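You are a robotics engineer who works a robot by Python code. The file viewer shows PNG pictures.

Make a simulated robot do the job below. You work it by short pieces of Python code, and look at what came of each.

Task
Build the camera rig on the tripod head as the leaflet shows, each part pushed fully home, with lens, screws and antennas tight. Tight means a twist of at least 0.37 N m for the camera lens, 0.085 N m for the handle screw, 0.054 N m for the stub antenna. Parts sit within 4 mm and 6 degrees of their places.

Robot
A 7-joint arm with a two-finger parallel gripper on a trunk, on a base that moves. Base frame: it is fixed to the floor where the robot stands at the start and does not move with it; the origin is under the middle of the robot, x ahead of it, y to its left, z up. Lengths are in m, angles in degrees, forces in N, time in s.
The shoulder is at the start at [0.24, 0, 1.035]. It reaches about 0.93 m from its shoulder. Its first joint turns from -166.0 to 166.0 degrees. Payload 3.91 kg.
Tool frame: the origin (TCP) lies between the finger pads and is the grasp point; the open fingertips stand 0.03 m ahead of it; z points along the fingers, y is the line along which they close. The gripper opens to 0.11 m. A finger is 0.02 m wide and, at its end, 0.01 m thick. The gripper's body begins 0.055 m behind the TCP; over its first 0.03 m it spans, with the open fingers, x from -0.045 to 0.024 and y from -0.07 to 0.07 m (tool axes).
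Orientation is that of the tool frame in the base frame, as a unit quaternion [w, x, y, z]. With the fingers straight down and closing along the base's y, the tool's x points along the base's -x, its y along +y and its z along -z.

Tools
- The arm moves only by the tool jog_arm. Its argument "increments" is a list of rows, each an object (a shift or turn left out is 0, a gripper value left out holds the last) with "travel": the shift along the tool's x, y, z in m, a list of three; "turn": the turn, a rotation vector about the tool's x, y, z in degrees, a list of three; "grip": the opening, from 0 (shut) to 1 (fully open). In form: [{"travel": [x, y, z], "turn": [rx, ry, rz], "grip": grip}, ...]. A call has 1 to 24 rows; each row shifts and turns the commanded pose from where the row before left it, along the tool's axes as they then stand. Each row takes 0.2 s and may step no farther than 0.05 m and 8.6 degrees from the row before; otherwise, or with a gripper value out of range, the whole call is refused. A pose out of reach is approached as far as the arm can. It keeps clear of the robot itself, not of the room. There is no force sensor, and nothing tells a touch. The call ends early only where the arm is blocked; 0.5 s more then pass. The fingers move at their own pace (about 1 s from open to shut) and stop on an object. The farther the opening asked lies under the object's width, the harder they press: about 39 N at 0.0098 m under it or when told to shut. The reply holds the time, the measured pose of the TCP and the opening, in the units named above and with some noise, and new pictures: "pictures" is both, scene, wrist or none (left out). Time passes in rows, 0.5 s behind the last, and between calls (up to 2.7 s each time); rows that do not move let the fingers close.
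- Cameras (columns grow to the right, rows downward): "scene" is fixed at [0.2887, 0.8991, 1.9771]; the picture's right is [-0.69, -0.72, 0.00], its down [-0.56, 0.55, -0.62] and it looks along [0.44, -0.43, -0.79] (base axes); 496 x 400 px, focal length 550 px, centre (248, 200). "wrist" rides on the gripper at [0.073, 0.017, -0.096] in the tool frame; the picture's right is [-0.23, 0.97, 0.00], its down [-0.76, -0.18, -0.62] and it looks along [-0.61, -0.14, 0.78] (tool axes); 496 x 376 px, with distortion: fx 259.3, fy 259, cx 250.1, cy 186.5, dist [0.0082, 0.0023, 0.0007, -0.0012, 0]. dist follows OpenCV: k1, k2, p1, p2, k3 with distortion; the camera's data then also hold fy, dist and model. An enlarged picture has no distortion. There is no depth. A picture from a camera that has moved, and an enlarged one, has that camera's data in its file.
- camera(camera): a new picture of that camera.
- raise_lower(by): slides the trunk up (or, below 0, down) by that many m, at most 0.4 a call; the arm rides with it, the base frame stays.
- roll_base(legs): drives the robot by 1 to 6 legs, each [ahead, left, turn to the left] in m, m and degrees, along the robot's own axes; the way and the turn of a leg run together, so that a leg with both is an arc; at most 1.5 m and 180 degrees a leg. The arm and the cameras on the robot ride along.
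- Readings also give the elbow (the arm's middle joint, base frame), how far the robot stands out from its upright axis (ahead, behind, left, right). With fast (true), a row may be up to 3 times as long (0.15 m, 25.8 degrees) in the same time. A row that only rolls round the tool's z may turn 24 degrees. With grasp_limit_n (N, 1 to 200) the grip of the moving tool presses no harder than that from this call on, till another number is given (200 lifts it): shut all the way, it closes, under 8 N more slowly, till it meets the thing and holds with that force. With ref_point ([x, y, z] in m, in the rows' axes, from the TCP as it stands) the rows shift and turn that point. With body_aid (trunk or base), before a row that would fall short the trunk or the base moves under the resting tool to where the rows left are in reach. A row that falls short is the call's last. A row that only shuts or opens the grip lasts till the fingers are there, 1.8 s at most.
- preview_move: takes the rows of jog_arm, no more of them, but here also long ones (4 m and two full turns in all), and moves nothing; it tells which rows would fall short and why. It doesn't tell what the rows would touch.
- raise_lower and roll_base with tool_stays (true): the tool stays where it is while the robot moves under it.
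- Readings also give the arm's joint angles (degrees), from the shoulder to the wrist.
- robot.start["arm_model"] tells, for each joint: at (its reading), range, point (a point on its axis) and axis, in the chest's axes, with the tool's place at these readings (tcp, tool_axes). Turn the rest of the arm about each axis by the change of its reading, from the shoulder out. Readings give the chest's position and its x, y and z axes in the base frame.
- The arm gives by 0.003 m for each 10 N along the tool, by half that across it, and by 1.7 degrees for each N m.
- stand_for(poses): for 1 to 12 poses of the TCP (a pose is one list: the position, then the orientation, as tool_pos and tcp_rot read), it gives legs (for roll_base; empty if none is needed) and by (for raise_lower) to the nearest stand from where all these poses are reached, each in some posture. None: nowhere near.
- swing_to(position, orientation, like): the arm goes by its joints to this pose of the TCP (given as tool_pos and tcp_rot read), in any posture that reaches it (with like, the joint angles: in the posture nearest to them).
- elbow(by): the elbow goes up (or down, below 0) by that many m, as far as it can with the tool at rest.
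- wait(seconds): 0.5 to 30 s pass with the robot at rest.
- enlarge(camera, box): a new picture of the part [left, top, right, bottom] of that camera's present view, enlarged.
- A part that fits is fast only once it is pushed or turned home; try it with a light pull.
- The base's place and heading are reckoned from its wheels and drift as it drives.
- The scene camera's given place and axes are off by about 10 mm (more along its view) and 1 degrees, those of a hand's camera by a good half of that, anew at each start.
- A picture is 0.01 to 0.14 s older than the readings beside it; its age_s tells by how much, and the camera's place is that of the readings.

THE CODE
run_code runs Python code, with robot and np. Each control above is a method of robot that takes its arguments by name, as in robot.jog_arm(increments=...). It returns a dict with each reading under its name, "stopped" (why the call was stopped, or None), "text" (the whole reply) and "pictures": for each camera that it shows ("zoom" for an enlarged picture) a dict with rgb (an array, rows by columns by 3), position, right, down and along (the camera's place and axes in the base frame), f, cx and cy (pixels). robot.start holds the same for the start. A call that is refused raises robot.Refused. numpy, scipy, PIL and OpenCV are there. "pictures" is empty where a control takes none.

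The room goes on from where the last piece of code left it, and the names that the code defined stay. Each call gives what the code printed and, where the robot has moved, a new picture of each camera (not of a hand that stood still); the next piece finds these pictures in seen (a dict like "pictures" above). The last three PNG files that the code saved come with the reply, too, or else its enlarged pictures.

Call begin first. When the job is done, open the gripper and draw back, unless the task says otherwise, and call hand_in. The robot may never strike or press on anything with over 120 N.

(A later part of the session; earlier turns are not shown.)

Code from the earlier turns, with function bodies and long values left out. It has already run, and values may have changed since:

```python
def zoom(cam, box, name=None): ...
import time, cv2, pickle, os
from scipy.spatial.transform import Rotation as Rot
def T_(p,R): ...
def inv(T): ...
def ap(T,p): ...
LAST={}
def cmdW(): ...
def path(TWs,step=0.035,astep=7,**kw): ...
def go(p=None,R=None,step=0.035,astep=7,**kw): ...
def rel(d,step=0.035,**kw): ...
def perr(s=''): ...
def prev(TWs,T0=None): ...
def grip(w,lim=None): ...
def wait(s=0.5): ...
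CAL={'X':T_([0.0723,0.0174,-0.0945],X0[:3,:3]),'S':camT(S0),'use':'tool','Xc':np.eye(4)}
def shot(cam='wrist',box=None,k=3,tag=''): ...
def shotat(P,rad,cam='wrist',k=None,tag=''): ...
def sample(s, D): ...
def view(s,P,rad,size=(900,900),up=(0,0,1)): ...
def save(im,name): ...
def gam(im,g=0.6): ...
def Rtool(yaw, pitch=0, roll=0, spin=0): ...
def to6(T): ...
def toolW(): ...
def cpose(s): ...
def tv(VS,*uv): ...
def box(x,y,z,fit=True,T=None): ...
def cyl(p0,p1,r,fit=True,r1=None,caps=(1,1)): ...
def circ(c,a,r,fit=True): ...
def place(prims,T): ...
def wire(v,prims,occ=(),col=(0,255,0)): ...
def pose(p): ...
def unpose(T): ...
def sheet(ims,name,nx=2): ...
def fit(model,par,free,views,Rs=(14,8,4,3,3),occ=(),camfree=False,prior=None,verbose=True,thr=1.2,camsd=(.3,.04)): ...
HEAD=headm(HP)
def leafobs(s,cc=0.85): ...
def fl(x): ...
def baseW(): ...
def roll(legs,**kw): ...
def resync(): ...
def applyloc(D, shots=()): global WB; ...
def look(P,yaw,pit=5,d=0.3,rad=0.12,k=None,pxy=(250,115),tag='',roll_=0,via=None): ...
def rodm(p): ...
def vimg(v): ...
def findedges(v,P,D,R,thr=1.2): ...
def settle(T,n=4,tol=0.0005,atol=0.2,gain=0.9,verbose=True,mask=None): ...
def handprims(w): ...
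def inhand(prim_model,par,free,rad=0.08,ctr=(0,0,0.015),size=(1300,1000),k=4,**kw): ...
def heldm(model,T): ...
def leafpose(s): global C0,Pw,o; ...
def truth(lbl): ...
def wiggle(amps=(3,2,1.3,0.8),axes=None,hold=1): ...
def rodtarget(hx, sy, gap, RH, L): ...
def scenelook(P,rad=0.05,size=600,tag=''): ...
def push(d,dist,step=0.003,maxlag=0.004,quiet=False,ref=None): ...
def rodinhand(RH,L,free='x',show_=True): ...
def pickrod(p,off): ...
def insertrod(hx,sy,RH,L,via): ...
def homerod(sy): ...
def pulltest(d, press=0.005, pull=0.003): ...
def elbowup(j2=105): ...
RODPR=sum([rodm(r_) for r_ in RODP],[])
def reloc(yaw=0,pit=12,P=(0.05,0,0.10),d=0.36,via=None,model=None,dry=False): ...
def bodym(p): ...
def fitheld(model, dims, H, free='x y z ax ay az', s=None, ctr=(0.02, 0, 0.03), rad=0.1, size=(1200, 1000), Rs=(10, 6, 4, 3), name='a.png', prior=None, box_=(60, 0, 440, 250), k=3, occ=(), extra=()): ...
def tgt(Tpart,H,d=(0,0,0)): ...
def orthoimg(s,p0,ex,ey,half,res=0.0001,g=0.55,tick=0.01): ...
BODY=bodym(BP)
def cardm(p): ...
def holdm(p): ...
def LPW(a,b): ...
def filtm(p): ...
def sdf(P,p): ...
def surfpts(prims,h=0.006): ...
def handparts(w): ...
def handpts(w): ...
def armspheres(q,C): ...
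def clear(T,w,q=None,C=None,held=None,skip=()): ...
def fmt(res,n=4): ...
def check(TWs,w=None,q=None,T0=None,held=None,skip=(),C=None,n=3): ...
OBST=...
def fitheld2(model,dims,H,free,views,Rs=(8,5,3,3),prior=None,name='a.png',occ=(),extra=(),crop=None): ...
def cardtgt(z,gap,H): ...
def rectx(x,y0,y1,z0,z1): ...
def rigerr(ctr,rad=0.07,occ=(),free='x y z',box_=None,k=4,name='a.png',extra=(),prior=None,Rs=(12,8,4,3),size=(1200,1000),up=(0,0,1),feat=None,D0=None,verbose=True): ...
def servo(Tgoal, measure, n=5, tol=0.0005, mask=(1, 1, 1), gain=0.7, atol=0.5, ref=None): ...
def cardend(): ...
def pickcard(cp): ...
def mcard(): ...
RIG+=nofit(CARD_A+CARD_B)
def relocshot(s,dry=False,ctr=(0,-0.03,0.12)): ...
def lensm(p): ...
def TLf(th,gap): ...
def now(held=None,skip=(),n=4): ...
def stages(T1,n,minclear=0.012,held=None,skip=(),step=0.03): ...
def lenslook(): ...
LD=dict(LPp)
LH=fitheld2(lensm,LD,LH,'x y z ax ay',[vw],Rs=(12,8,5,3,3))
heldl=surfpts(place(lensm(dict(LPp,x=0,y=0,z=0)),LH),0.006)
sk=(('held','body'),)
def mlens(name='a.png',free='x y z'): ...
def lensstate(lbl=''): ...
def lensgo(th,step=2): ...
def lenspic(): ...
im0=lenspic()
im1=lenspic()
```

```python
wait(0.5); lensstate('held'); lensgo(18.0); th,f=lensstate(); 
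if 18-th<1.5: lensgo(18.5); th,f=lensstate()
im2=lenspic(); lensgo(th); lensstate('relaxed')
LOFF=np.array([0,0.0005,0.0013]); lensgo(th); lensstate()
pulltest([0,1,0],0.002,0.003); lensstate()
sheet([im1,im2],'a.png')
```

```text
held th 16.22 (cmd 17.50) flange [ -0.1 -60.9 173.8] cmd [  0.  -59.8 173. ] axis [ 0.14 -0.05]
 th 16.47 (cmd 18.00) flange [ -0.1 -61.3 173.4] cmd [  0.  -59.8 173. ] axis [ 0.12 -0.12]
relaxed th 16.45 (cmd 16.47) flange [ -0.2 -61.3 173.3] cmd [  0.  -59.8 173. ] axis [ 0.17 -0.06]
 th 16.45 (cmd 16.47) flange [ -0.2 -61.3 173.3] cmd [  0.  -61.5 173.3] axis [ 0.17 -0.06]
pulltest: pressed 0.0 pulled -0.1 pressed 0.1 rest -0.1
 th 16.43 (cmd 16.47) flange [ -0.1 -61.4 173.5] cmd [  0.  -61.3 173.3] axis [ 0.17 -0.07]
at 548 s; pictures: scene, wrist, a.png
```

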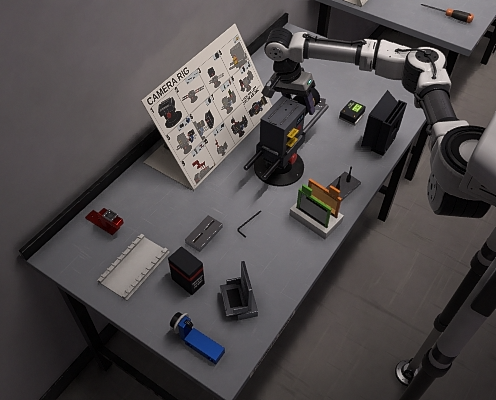

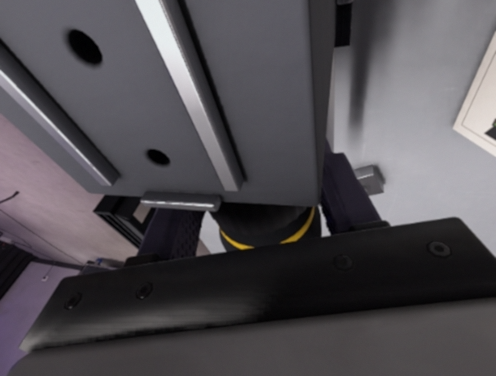

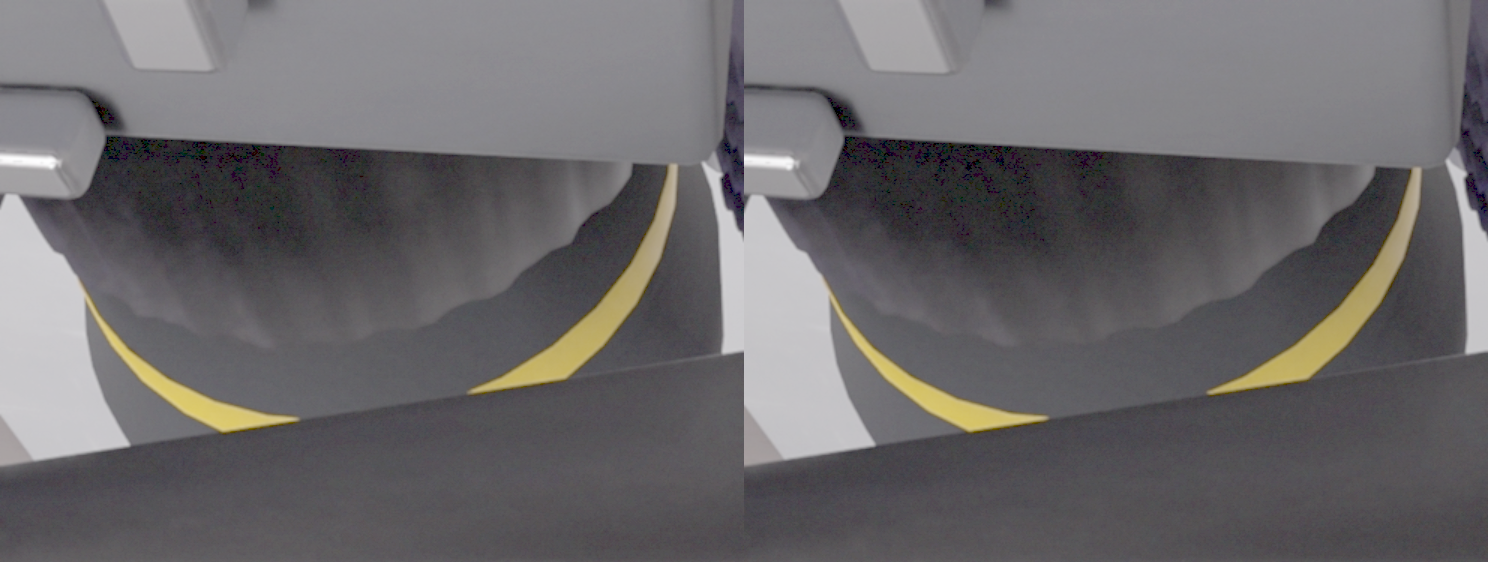

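```python
for t in (17.5,18.2,18.9):
    lensgo(t); th,f=lensstate()
    if t-th>2.0: break
im3=lenspic(); lensgo(th); lensstate('relaxed'); sheet([im2,im3],'a.png')
```

```text
th 16.53 (cmd 17.50) flange [ -0.1 -61.3 173.5] cmd [  0.  -61.5 173.3] axis [ 0.15 -0.1 ]
 th 16.84 (cmd 18.20) flange [  0.6 -61.6 174.6] cmd [  0.  -61.5 173.3] axis [ 0.13 -0.06]
 th 18.04 (cmd 18.90) flange [  0.7 -61.3 174.9] cmd [  0.  -61.5 173.3] axis [0.14 0.28]
relaxed th 18.18 (cmd 18.04) flange [  0.8 -61.2 174.9] cmd [  0.  -61.5 173.3] axis [0.09 0.32]
at 551 s; pictures: scene, wrist, a.png
```

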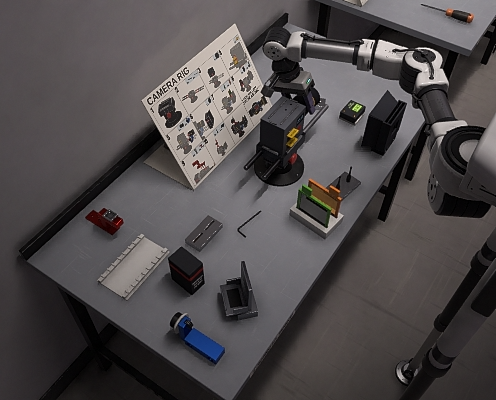

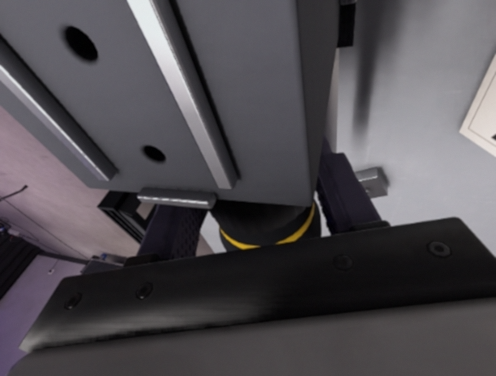

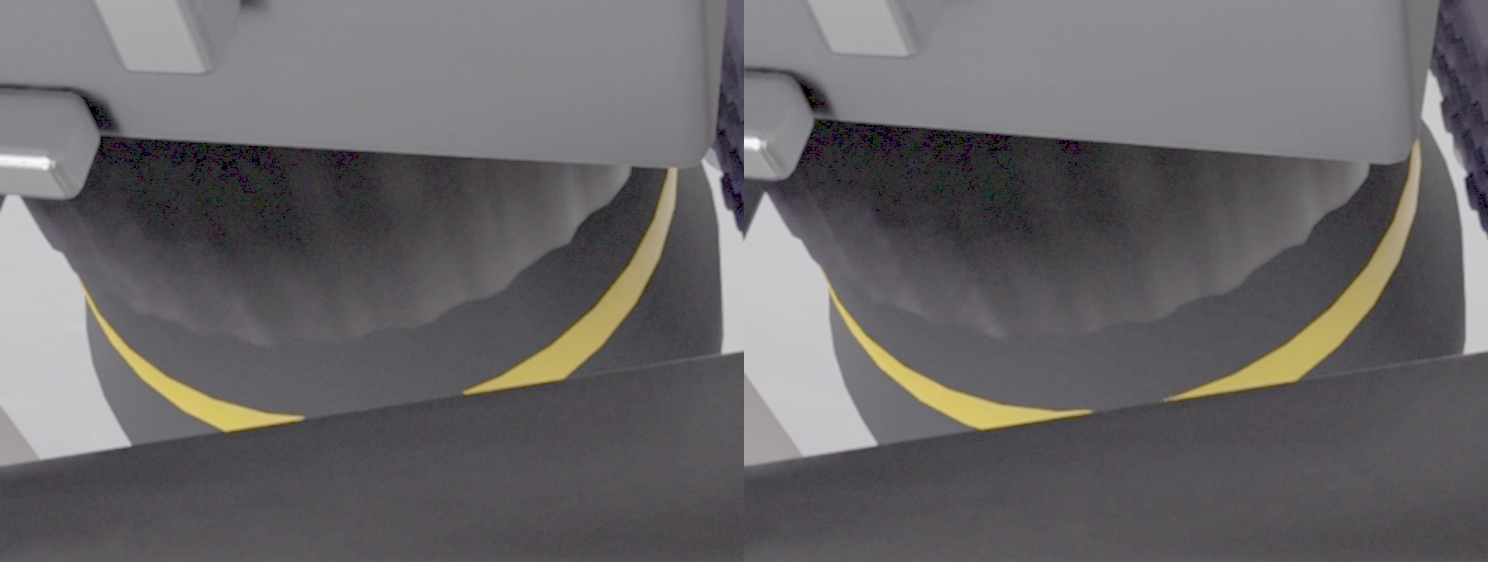

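```python
grip(0.074)
LOFF=np.array([0,-0.012,0.0]); lensgo(18); lensgo(-40,5); wait(); settle(T_(LOFF,np.eye(3))@TLf(-40,0)@inv(LH),n=2,tol=0.0007,gain=0.6)
COFF=cmdW()[:3,3]-(TLf(-40,0)@inv(LH))[:3,3]; LOFF=COFF; print(LOFF)
LENSF=dict(LD,**unpose(TLf(0,0))); LENS=lensm(LENSF)
def unwrap(zr=(0.036,0.056),r=0.0298):
    s=shot('wrist',box=[190,150,340,260],k=4); C=cpose(s); T=C@inv(CAL['X'])
    cl=ap(inv(TLf(0,0)),C[:3,3]); a0=np.arctan2(cl[1],cl[0])
    a=a0+np.radians(np.arange(-50,50,0.1)); z=np.arange(zr[0],zr[1],0.0001)
    A,Z=np.meshgrid(a,z); P=ap(TLf(0,0),np.stack([r*np.cos(A),r*np.sin(A),Z],-1))
    return sample(s,ap(inv(C),P)),np.degrees(a0)
print(grip(0.0)); wait(); U=[]
for t in (-40,-39,-38,-37,-36,-35,-34,-33):
    lensgo(t); th,f=lensstate('w %.4f'%LAST['gripper_width']); u,a0=unwrap(); U.append((u,a0,th))
    if t-th>2.2: break
ims=[]
for u,a0,th in U:
    sh=int(round((a0-U[0][1])*10)); g=gam(u,0.35)[30:140]; ims.append(np.roll(g,sh,1))
sheet(ims,'a.png',1); print([round(x[1],2) for x in U])
```

```text
settled 2 [0.47 0.67 0.67] [-0.21 -0.18 -0.05]
[-0.0002 -0.0125 -0.0004]
solution.py:74: UserWarning: Gimbal lock detected. Setting third angle to zero since it is not possible to uniquely determine all angles.
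0.0584
w 0.0584 th -40.10 (cmd -40.00) flange [ -0.1 -74.6 171.3] cmd [ -0.2 -74.5 171.6] axis [-0.05  0.06]
w 0.0584 th -39.68 (cmd -39.00) flange [ -0.1 -74.5 171.7] cmd [ -0.2 -74.5 171.6] axis [-0.15 -0.  ]
w 0.0584 th -39.10 (cmd -38.00) flange [ -0.8 -74.7 170.9] cmd [ -0.2 -74.5 171.6] axis [-0.15  0.22]
w 0.0584 th -38.26 (cmd -37.00) flange [ -0.7 -74.3 172.2] cmd [ -0.2 -74.5 171.6] axis [-0.18  0.26]
w 0.0584 th -37.43 (cmd -36.00) flange [ -0.7 -73.9 172.5] cmd [ -0.2 -74.5 171.6] axis [-0.12  0.31]
w 0.0581 th -36.17 (cmd -35.00) flange [ -1.2 -74.3 172.6] cmd [ -0.2 -74.5 171.6] axis [-0.11  0.42]
w 0.0580 th -35.48 (cmd -34.00) flange [ -1.  -74.2 173.1] cmd [ -0.2 -74.5 171.6] axis [-0.13  0.35]
w 0.0580 th -34.39 (cmd -33.00) flange [ -1.2 -74.1 173.4] cmd [ -0.2 -74.5 171.6] axis [-0.15  0.41]
[np.float64(149.3), np.float64(149.78), np.float64(149.82), np.float64(151.11), np.float64(152.06), np.float64(153.1), np.float64(154.0), np.float64(155.04)]
at 565 s; pictures: scene, wrist, a.png
```

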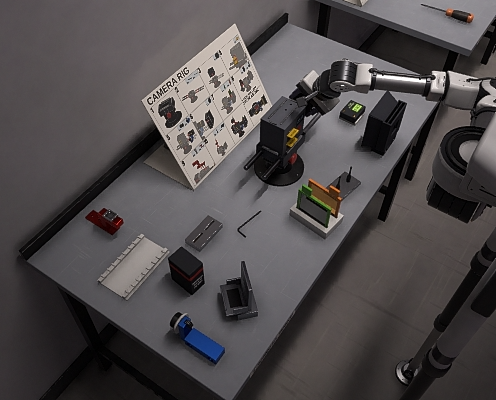

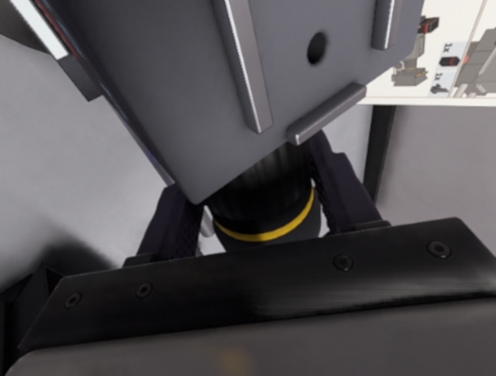

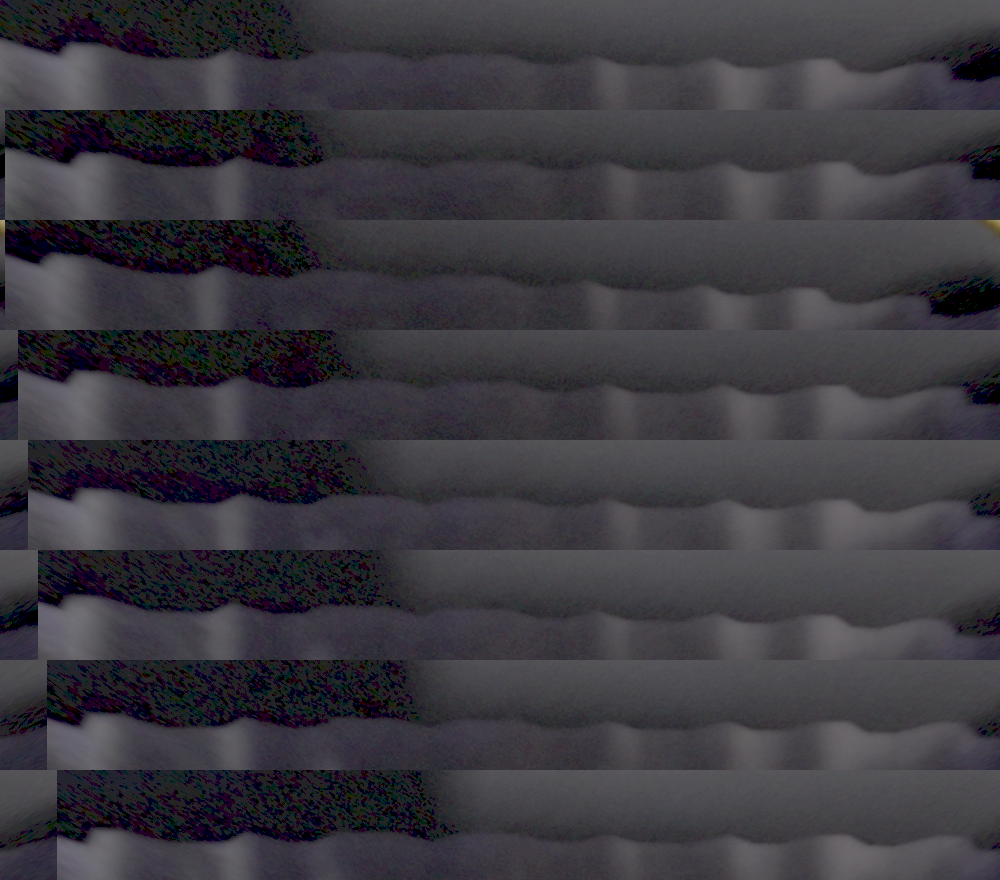

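```python
lensgo(th); grip(0.08)
go(ap(cmdW(),[0,0,-0.07]),None,0.015); rel([0,-0.01,0.08])
OBST['lens']=[p for p in LENS if p['k']=='cyl']; RIG+=LENS
def unpose(T):
    import warnings
    with warnings.catch_warnings():
        warnings.simplefilter('ignore'); az,ay,ax=Rot.from_matrix(T[:3,:3]).as_euler('ZYX',degrees=True)
    return dict(x=T[0,3],y=T[1,3],z=T[2,3],az=az,ay=ay,ax=ax)
path([T_([-0.08,-0.05,0.37],Rtool(-20,10))]); elbowup(); grip(0.11)
s=look([0,-0.06,0.16],0,15,0.36,0.16,k=3.5)
v=view(s,[0,-0.08,0.16],0.13,(1300,1000)); 
m=lambda p: place(LENS,pose(p)); fit(m,dict(x=0,y=0,z=0),'x y z',[v],Rs=(8,4,3),occ=BODY,prior={'x':0.5}); fit(lambda p: place(BODY+HEAD,pose(p)),dict(x=0,y=0,z=0),'x y z',[v],Rs=(8,4,3),occ=LENS,prior={'x':0.5})
save(v.draw(0.55,wire(v,HEAD+RODPR+RIG)),'a.png')
```

```text
J [86.0, 103.8, -72.0, 110.0, 102.3, -94.7, 47.3] elbow [-0.4359 -0.1755  0.4902]
look pos [-0.1156 -0.0439  0.3696] err mm [-0.1  1.2  1.3] deg [ 0.07 -0.01 -0.27] w 0.11 J [93, 98, -66, 119, 101, -93, 29]
fit n [253] med px 0.34 x=-0.67(0.17) y=0.14(0.08) z=0.38(0.22)
fit n [683] med px 0.82 x=0.21(0.10) y=0.44(0.03) z=-0.46(0.12)
at 575 s; pictures: scene, wrist, a.png
```

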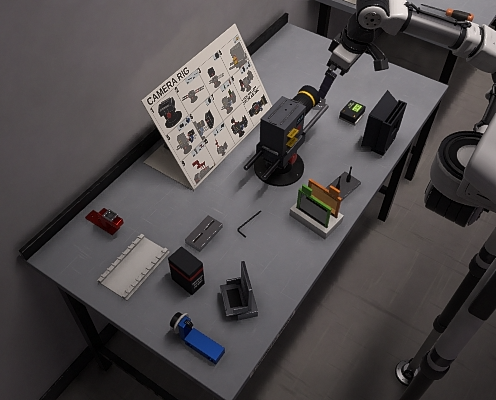

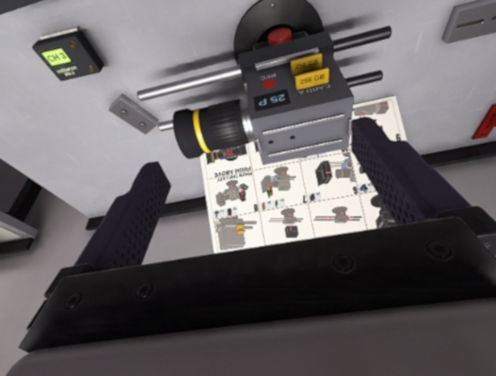

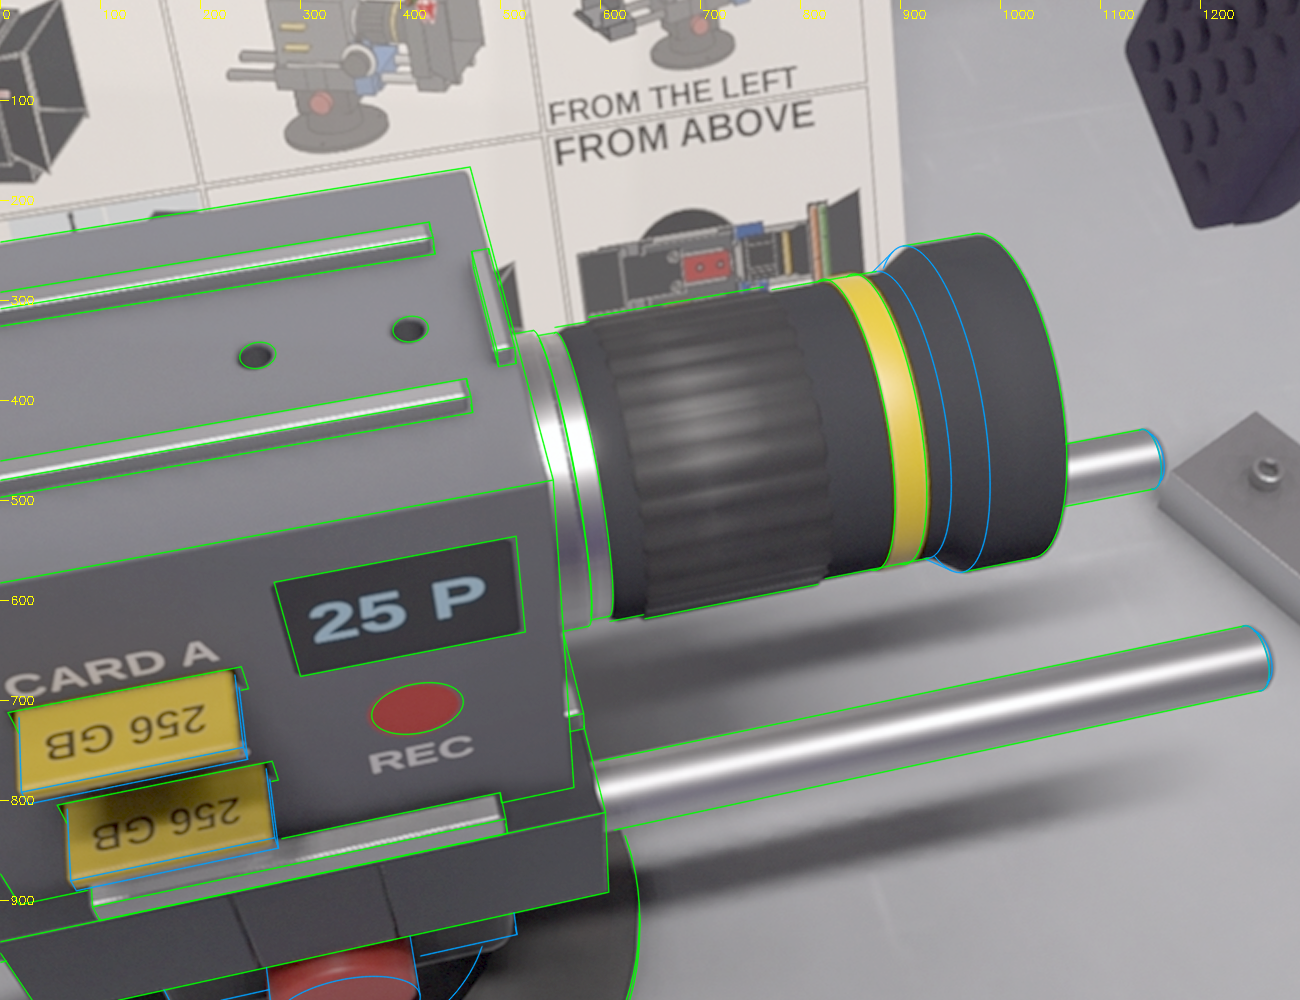

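```python
FFC=np.array([-0.135,0.585,0.035])
s1=look(FFC,80,15,0.31,0.11,k=5,via=[T_([-0.1,0.25,0.37],Rtool(20,10)),T_([-0.12,0.45,0.30],Rtool(60,10))])
s2=look(FFC,15,10,0.31,0.11,k=5)
s3=look(FFC,150,10,0.31,0.11,k=5,via=[T_([-0.12,0.55,0.26],Rtool(80,10))])
FFS=[s for s in (s1,s2,s3) if s]; VS=[view(s,FFC,0.095,(1000,1000)) for s in FFS]
for v,n in zip(VS,'abc'): save(v.draw(0.55),n+'.png')
```

```text
look pos [-0.1588  0.505   0.2003] err mm [ 1.5  2.2 -3.4] deg [ 0.09  0.26 -0.09] w 0.11 J [18, 96, -91, 118, 90, -72, 20]
look pos [-0.2046  0.5782  0.2133] err mm [1.  1.1 2.9] deg [ 0.42  0.26 -0.13] w 0.11 J [-3, 102, -94, 109, 90, -83, 97]
look pos [-0.0801  0.5395  0.2113] err mm [-0.6 -1.1  0.9] deg [ 0.15  0.26 -0.15] w 0.11 J [6, 89, -86, 88, 98, -90, -68]
at 587 s; pictures: scene, wrist, a.png, b.png, c.png
```

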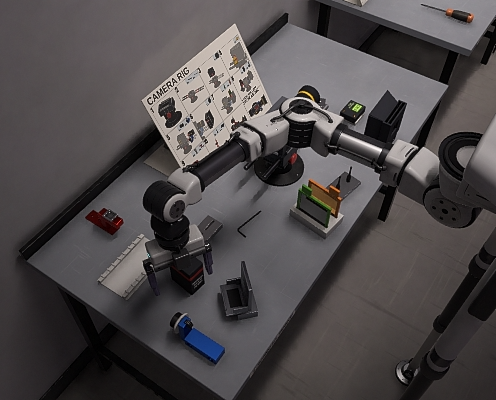

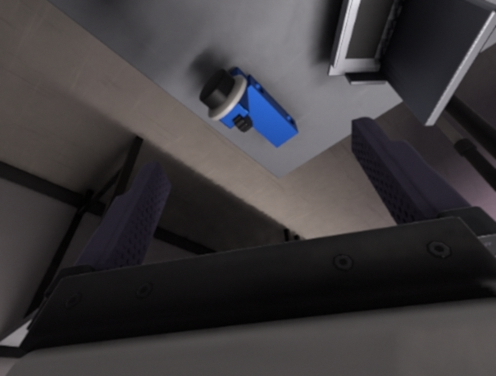

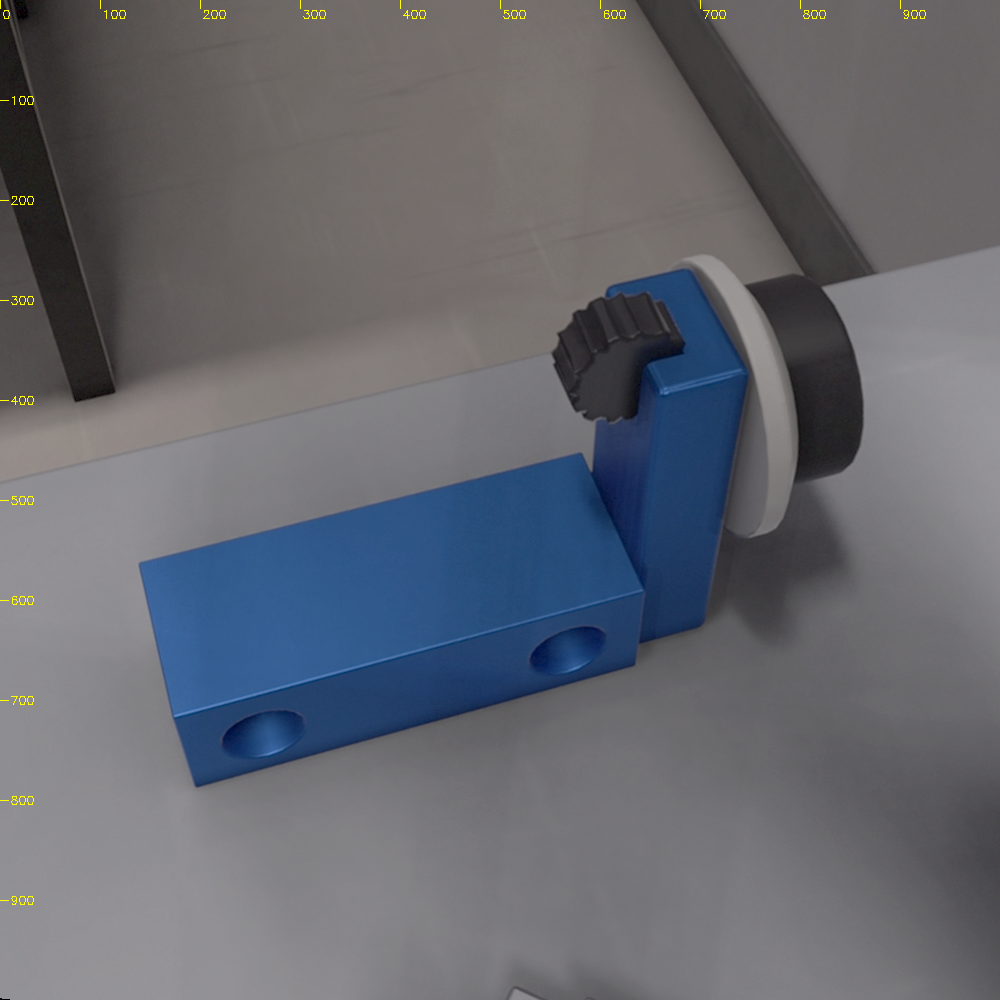

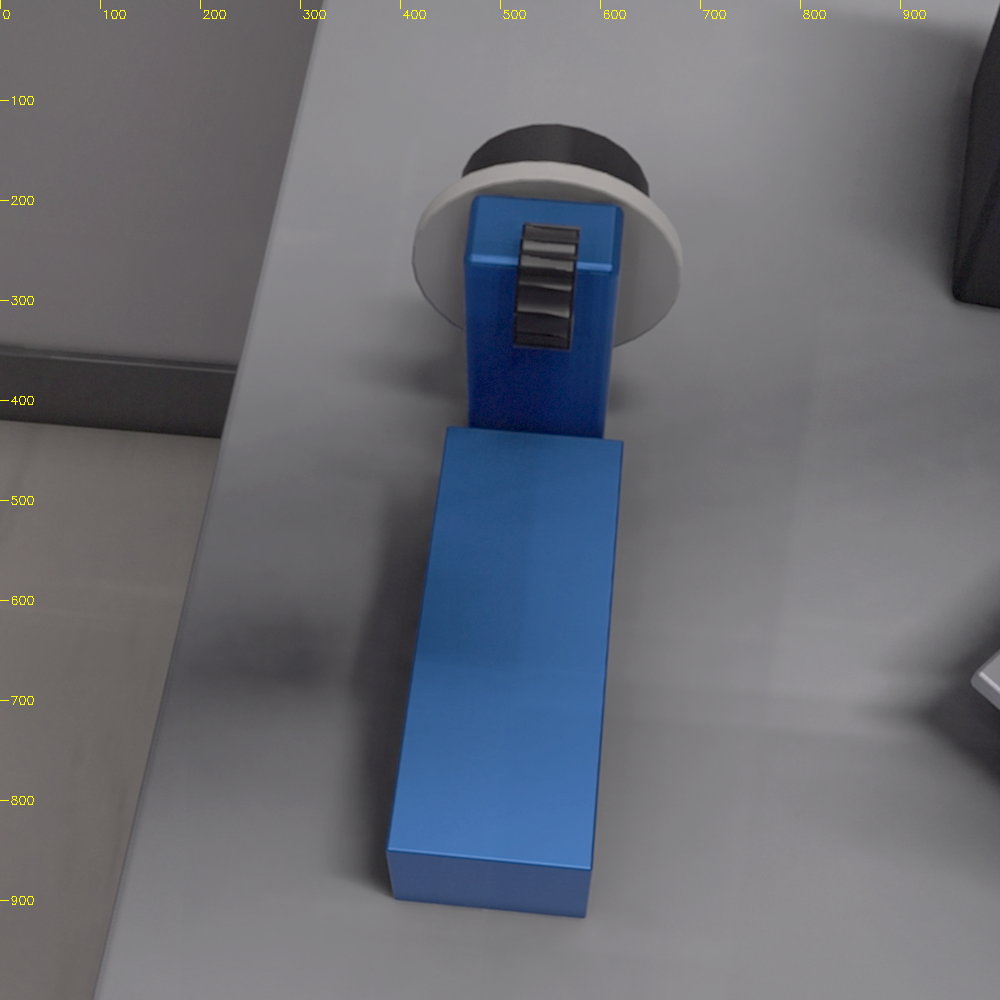

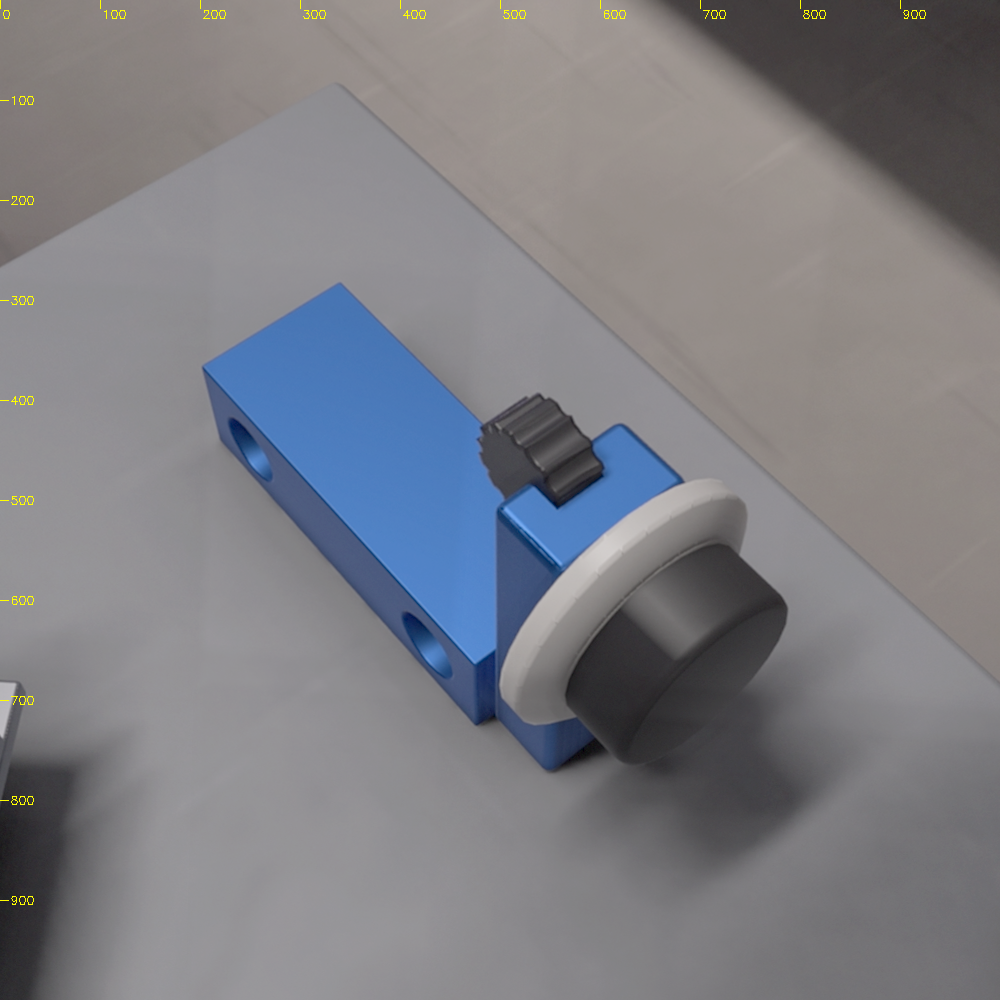

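```python
A=[tv(VS,(174,716),(591,867),(204,368)),tv(VS,(139,563),(388,849),(341,283)),tv(VS,(643,590),(623,441),(477,660)),tv(VS,(583,453),(448,427),None),tv(VS,(746,374),(622,207),(556,571)),tv(VS,(657,392),(615,266),(501,508)),tv(VS,(263,734),None,(250,449))]
for a in A: print(*a)
c=np.mean([a[0] for a in A[:4]],0); e=(A[0][0]-A[2][0]+A[1][0]-A[3][0]); az=np.degrees(np.arctan2(e[1],e[0])); print(c,az)
def ffm(p):
    w,l,h=p['w']/2,p['l']/2,p['h']
    pr=[box((-w,w),(-l,l),(0,h)),box((-w-p['pt'],-w),(-p['pl'],p['pl']),(0,p['ph']))]
    for sx in (-1,1):
        for sy in (-1,1): pr.append(circ([sx*0.03,sy*l,p['hz']],[0,1,0],p['hr']))
    x0=-w-p['pt']
    pr+=[cyl([x0-p['w0'],0,p['wz']],[x0-p['w1'],0,p['wz']],p['wr']),cyl([x0-p['w1'],0,p['wz']],[x0-p['w2'],0,p['wz']],p['kr']),cyl([p['gx'],-0.005,p['gz']],[p['gx'],0.005,p['gz']],p['gr'],False)]
    return place(pr,pose(p))
FP_=dict(x=c[0],y=c[1],z=0,az=az,ax=0,ay=0,w=0.09,l=0.036,h=0.026,pt=0.016,pl=0.014,ph=0.08,hz=0.013,hr=0.0078,w0=0.001,w1=0.006,w2=0.022,wz=0.056,wr=0.026,kr=0.019,gx=-0.044,gz=0.078,gr=0.012)
FP_=fit(ffm,FP_,'x y az w l h pt pl ph hz hr',VS,Rs=(12,8,5,3),camfree=True)
FP_=fit(ffm,FP_,'w0 w1 w2 wz wr kr',VS,Rs=(20,12,8,5,3))
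sheet([v.draw(0.55,wire(v,ffm(FP_)))[100:950,100:900] for v in VS],'a.png')
```

```text
[-0.2028  0.5622  0.0272] [0.28 0.47 0.4 ]
[-0.2031  0.5974  0.0272] [0.21 0.36 0.19]
[-0.1142  0.5623  0.0277] [0.32 0.14 0.24]
[-0.1134  0.5977  0.0263] [0.05 0.05]
[-0.0981  0.5663  0.0779] [0.07 0.48 0.48]
[-0.1128  0.5669  0.0781] [0.8  0.71 0.47]
[-0.1886  0.5615  0.014 ] [0.12 0.12]
[-0.1584  0.5799  0.0271] -179.85835092854208
fit n [370, 310, 377] med px 0.55 x=-158.47(0.20) y=579.79(0.20) az=-180.02(0.04) w=89.53(0.11) l=35.57(0.08) h=26.91(0.13) pt=16.06(0.08) pl=13.52(0.05) ph=79.60(0.13) hz=12.97(0.14) hr=7.80(0.06)
fit n [384, 296, 383] med px 0.52 w0=1.03(0.06) w1=5.39(0.07) w2=22.03(0.09) wz=55.97(0.05) wr=25.94(0.04) kr=18.87(0.05)
at 587 s; pictures: a.png
```

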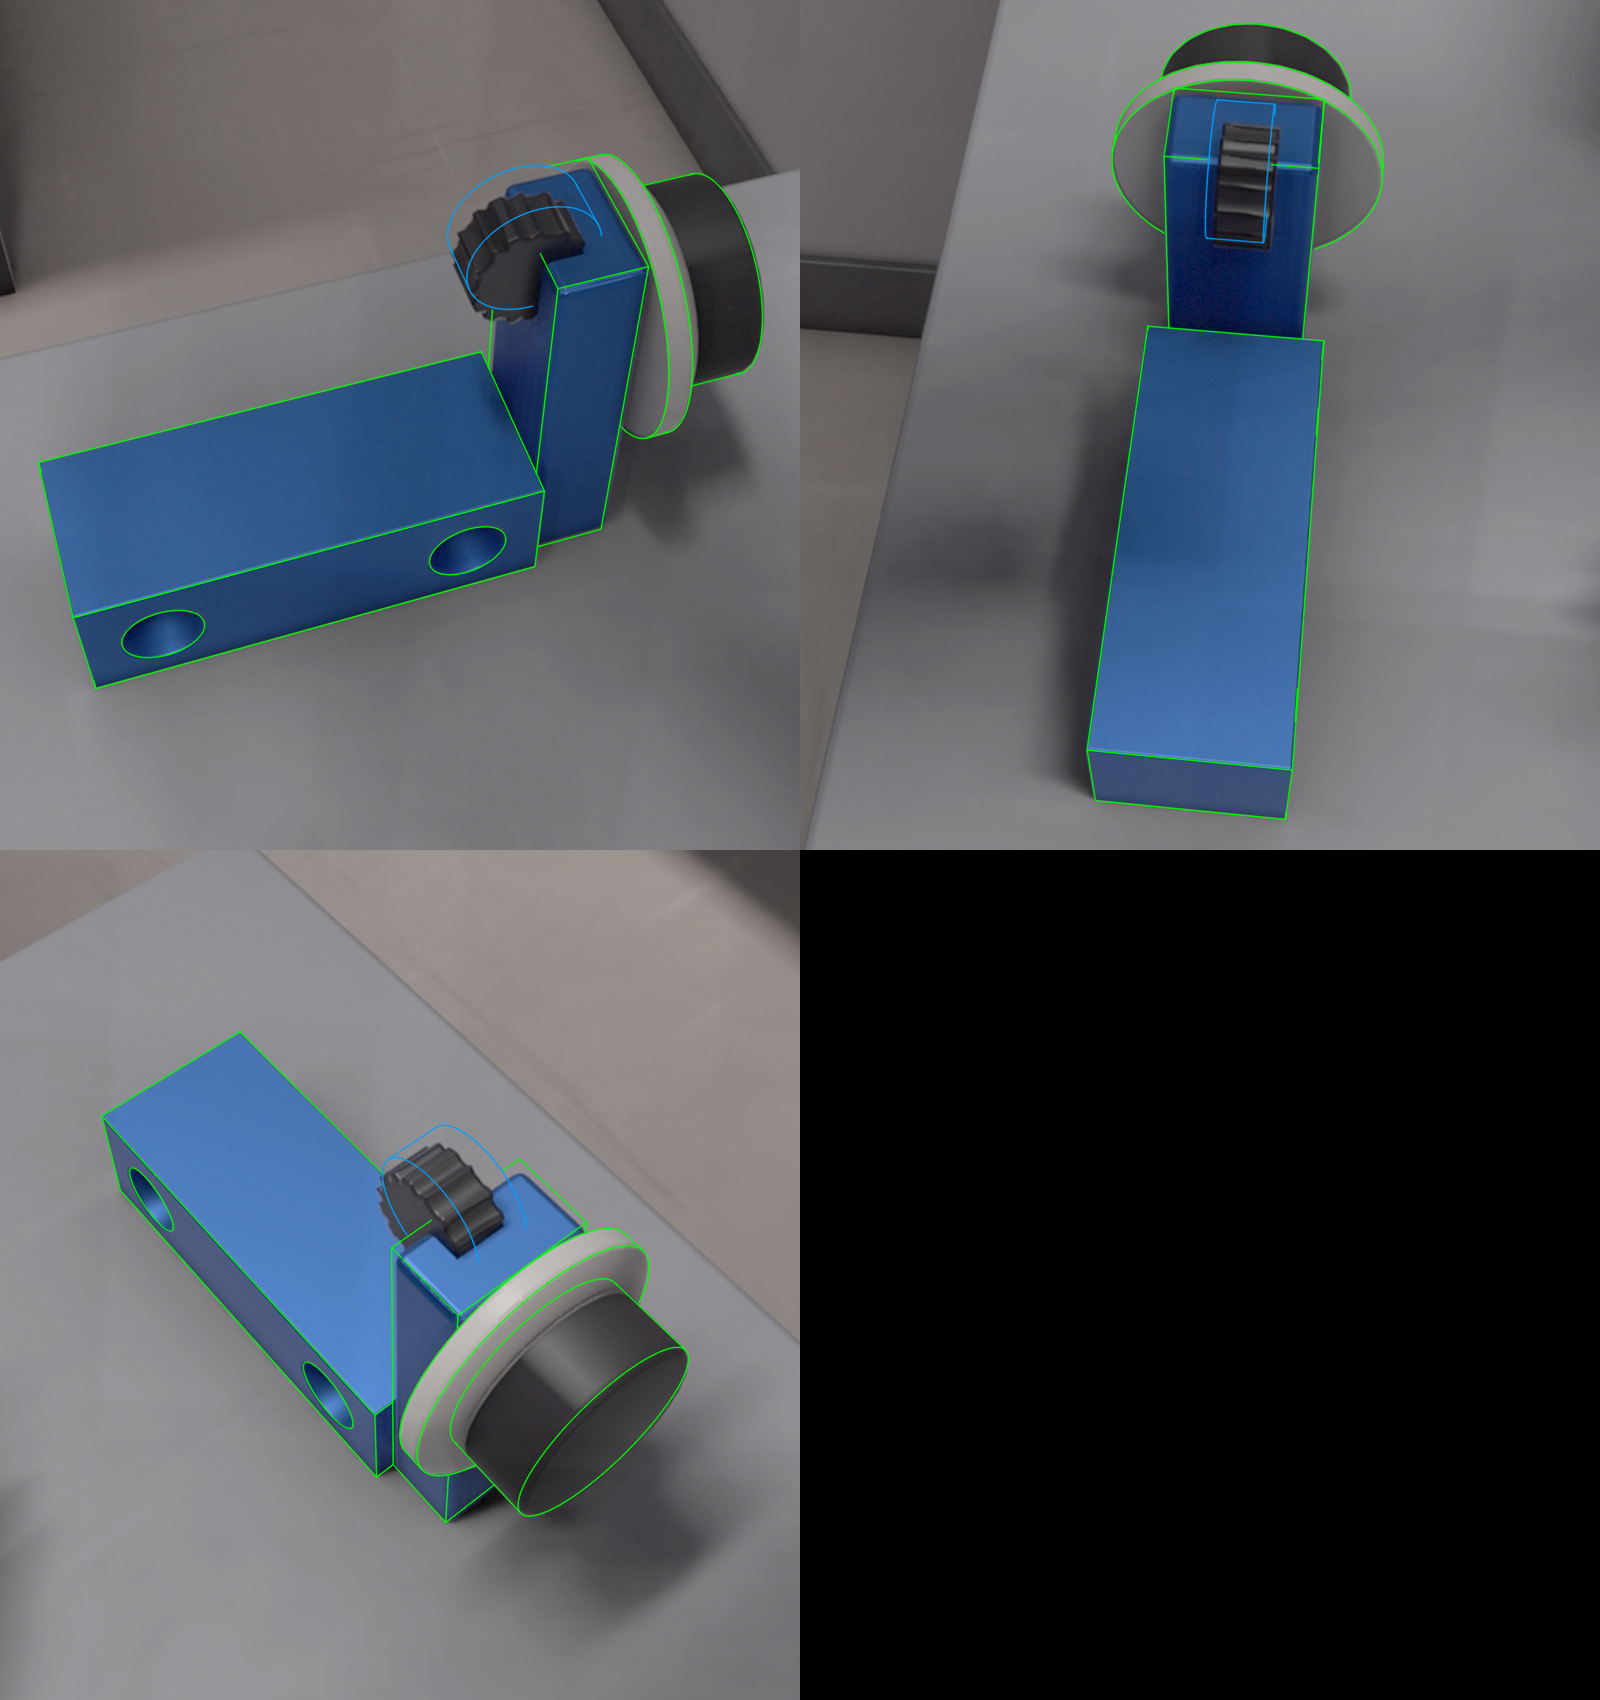

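```python
FP_.update(w=0.0897,l=0.0357,h=0.027,ph=0.0785,gx=-0.0432,gz=0.076,gr=0.011,hz=0.013)
TF=pose(FP_)
Rg0=Rtool(0,4); tipc=np.array([-0.0497,0,0.058]); Gf=T_(tipc-Rg0@[0,0,0.03],Rg0); FH=inv(Gf)
FD=dict(FP_,x=0,y=0,z=0,az=0)
heldf=surfpts(place([p for p in ffm(FD) if p['k']!='circ'],FH),0.004)
def TFf(y): return T_([0,y,0.086],np.eye(3))
OBST['ff']=[p for p in ffm(FP_) if p['k']!='circ']
G=TF@Gf
print(fmt(clear(G,0.028)),'|',fmt(clear(G,0.045)))
for y in (-0.24,-0.16,-0.11,-0.09,-0.078): print(y,fmt(clear(TFf(y)@Gf,0.028,held=heldf,skip=(('held','rods'),)),6))
P1=[T_(G[:3,3]+[0,0,0.10],G[:3,:3]),T_(G[:3,3]+[0,0,0.035],G[:3,:3])]; print(prev(P1+[G]))
grip(0.044); path(P1); wait(); settle(P1[1],n=2,tol=0.0007,atol=0.3,gain=0.6)
def partlook(model,par,ctr,rad=0.07,free='x y z',name='a.png',prior=None,k=4,occ=(),Rs=(14,8,4,3),up=(0,0,1)):
    ctr=np.array(ctr,float); s=shotat(ctr,rad,k=k); v=view(s,ctr,rad,(1000,1000),up)
    p=fit(model,par,free,[v],Rs=Rs,prior=prior or {'z':0.5},occ=occ); save(v.draw(0.55,wire(v,model(p),occ)),name); partlook.v=v; return p
p=partlook(ffm,FP_,ap(TF,[-0.04,0,0.05]),0.06,'x y z az')
```

```text
fingers-ff 0; body-plate 33; fingers-plate 34; body-battery 46 | fingers-ff 2; fingers-plate 25; body-plate 33; fingers-battery 42
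-0.24 fingers-rods 39; held-receiver 41; body-lens 42; fingers-lens 54; held-screws 56; held-matte 67
-0.16 held-lens 3; fingers-lens 8; body-lens 34; fingers-rods 39; body-body 44; fingers-body 64
-0.11 held-lens 4; fingers-lens 8; body-body 10; fingers-body 19; held-head 32; body-lens 34
-0.09 fingers-body 2; held-lens 4; body-body 10; fingers-lens 11; held-head 12; held-body 19
-0.078 held-head 0; fingers-body 2; held-lens 4; held-body 9; body-body 10; fingers-lens 11
every row is in reach
settled 2 [ 0.61 -0.95 -0.27] [-0.05  0.37  0.  ]
fit n [238] med px 0.71 x=-158.81(0.10) y=580.33(0.03) z=-0.74(0.16) az=-179.95(0.04)
at 593 s; pictures: scene, wrist, a.png
```

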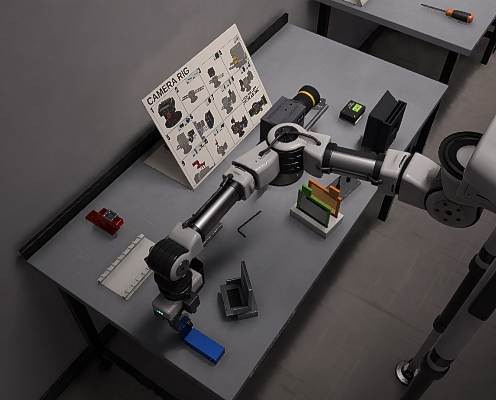

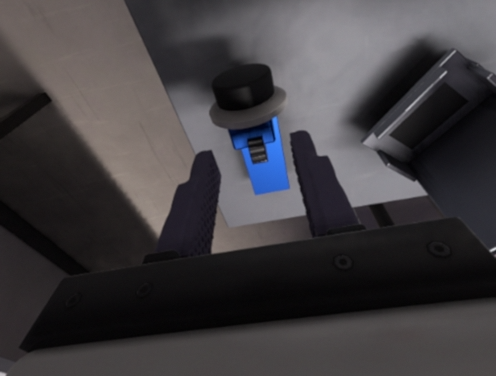

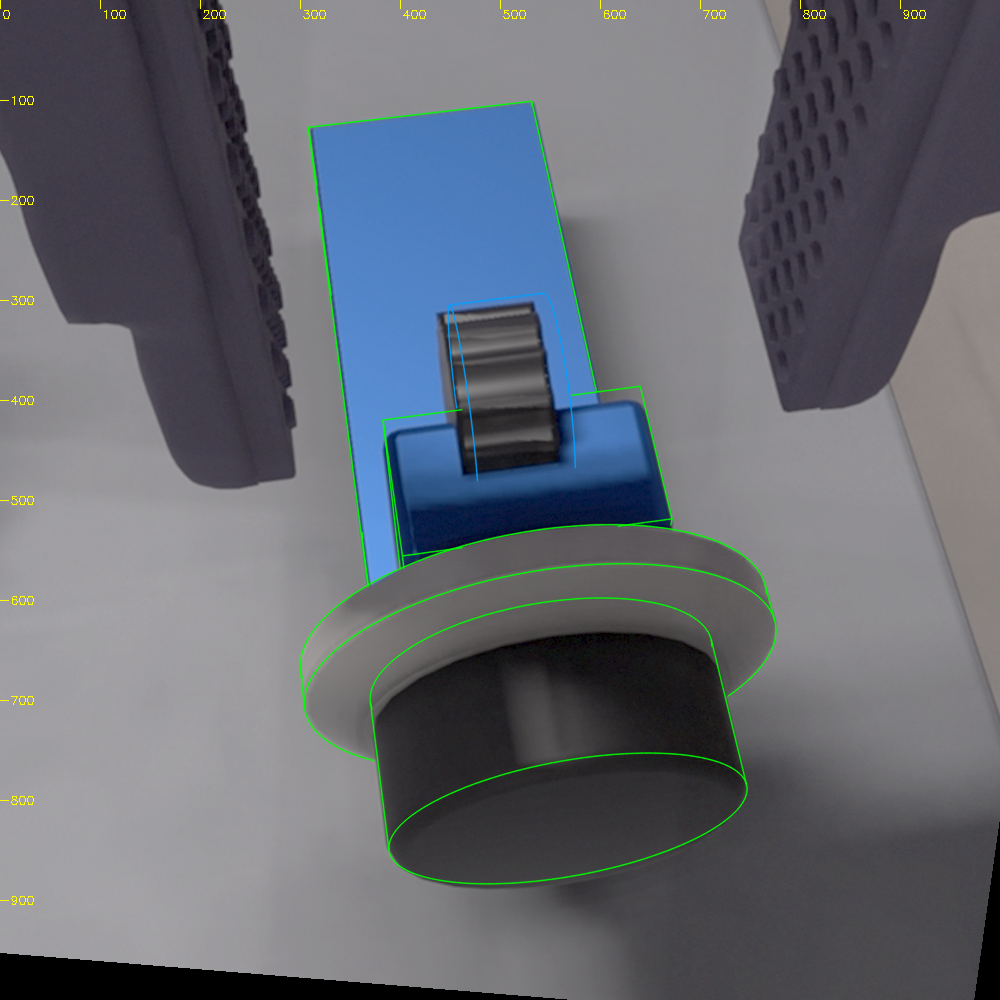

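```python
grip(0.06); path([T_(G[:3,3]+cmdW()[:3,3]-P1[1][:3,3],cmdW()[:3,:3])],0.012); wait()
def mff():
    p=partlook(ffm,FP_,ap(TF,[-0.04,0,0.05]),0.05,'x y z',prior={'z':0.5}); return pose(p)@inv(TF)
D=servo(G,mff,tol=0.0006,n=5,mask=np.array([1,0.5,0.3]),ref=np.array([0,0,0.02]))
print(grip(0.0)); wait(); Tg=toolW(); perr('closed'); FH=inv(Tg)@D@TF; print(to6(inv(FH)),to6(Gf))
```

```text
fit n [201] med px 1.44 x=-158.49(0.08) y=579.26(0.02) z=-0.17(0.11)
  servo 0 err mm [-0.81 -1.17 -1.59] [-0.    0.42 -0.07]
fit n [205] med px 1.24 x=-158.78(0.08) y=579.94(0.02) z=-0.28(0.11)
  servo 1 err mm [ 0.79 -0.14 -0.53] [ 0.22 -0.04 -0.06]
fit n [205] med px 1.27 x=-158.75(0.09) y=579.27(0.03) z=-0.29(0.11)
  servo 2 err mm [-0.55  0.16 -1.51] [ 0.24 -0.   -0.05]
fit n [217] med px 1.10 x=-158.47(0.08) y=579.53(0.03) z=-0.12(0.11)
  servo 3 err mm [0.26 0.71 0.67] [ 0.21 -0.   -0.09]
0.0277
closed pos [-0.1069  0.5788  0.0872] err mm [ 0.9 -0.8  2.1] deg [-0.03  0.11  0.17] w 0.0275 J [-3, 81, -95, 84, 86, -85, -93]
[ -0.0515   0.0007   0.0873  -0.123  175.9997   0.3818] [ -0.0518   0.       0.0879   0.     176.       0.    ]
at 600 s; pictures: scene, wrist, a.png
```

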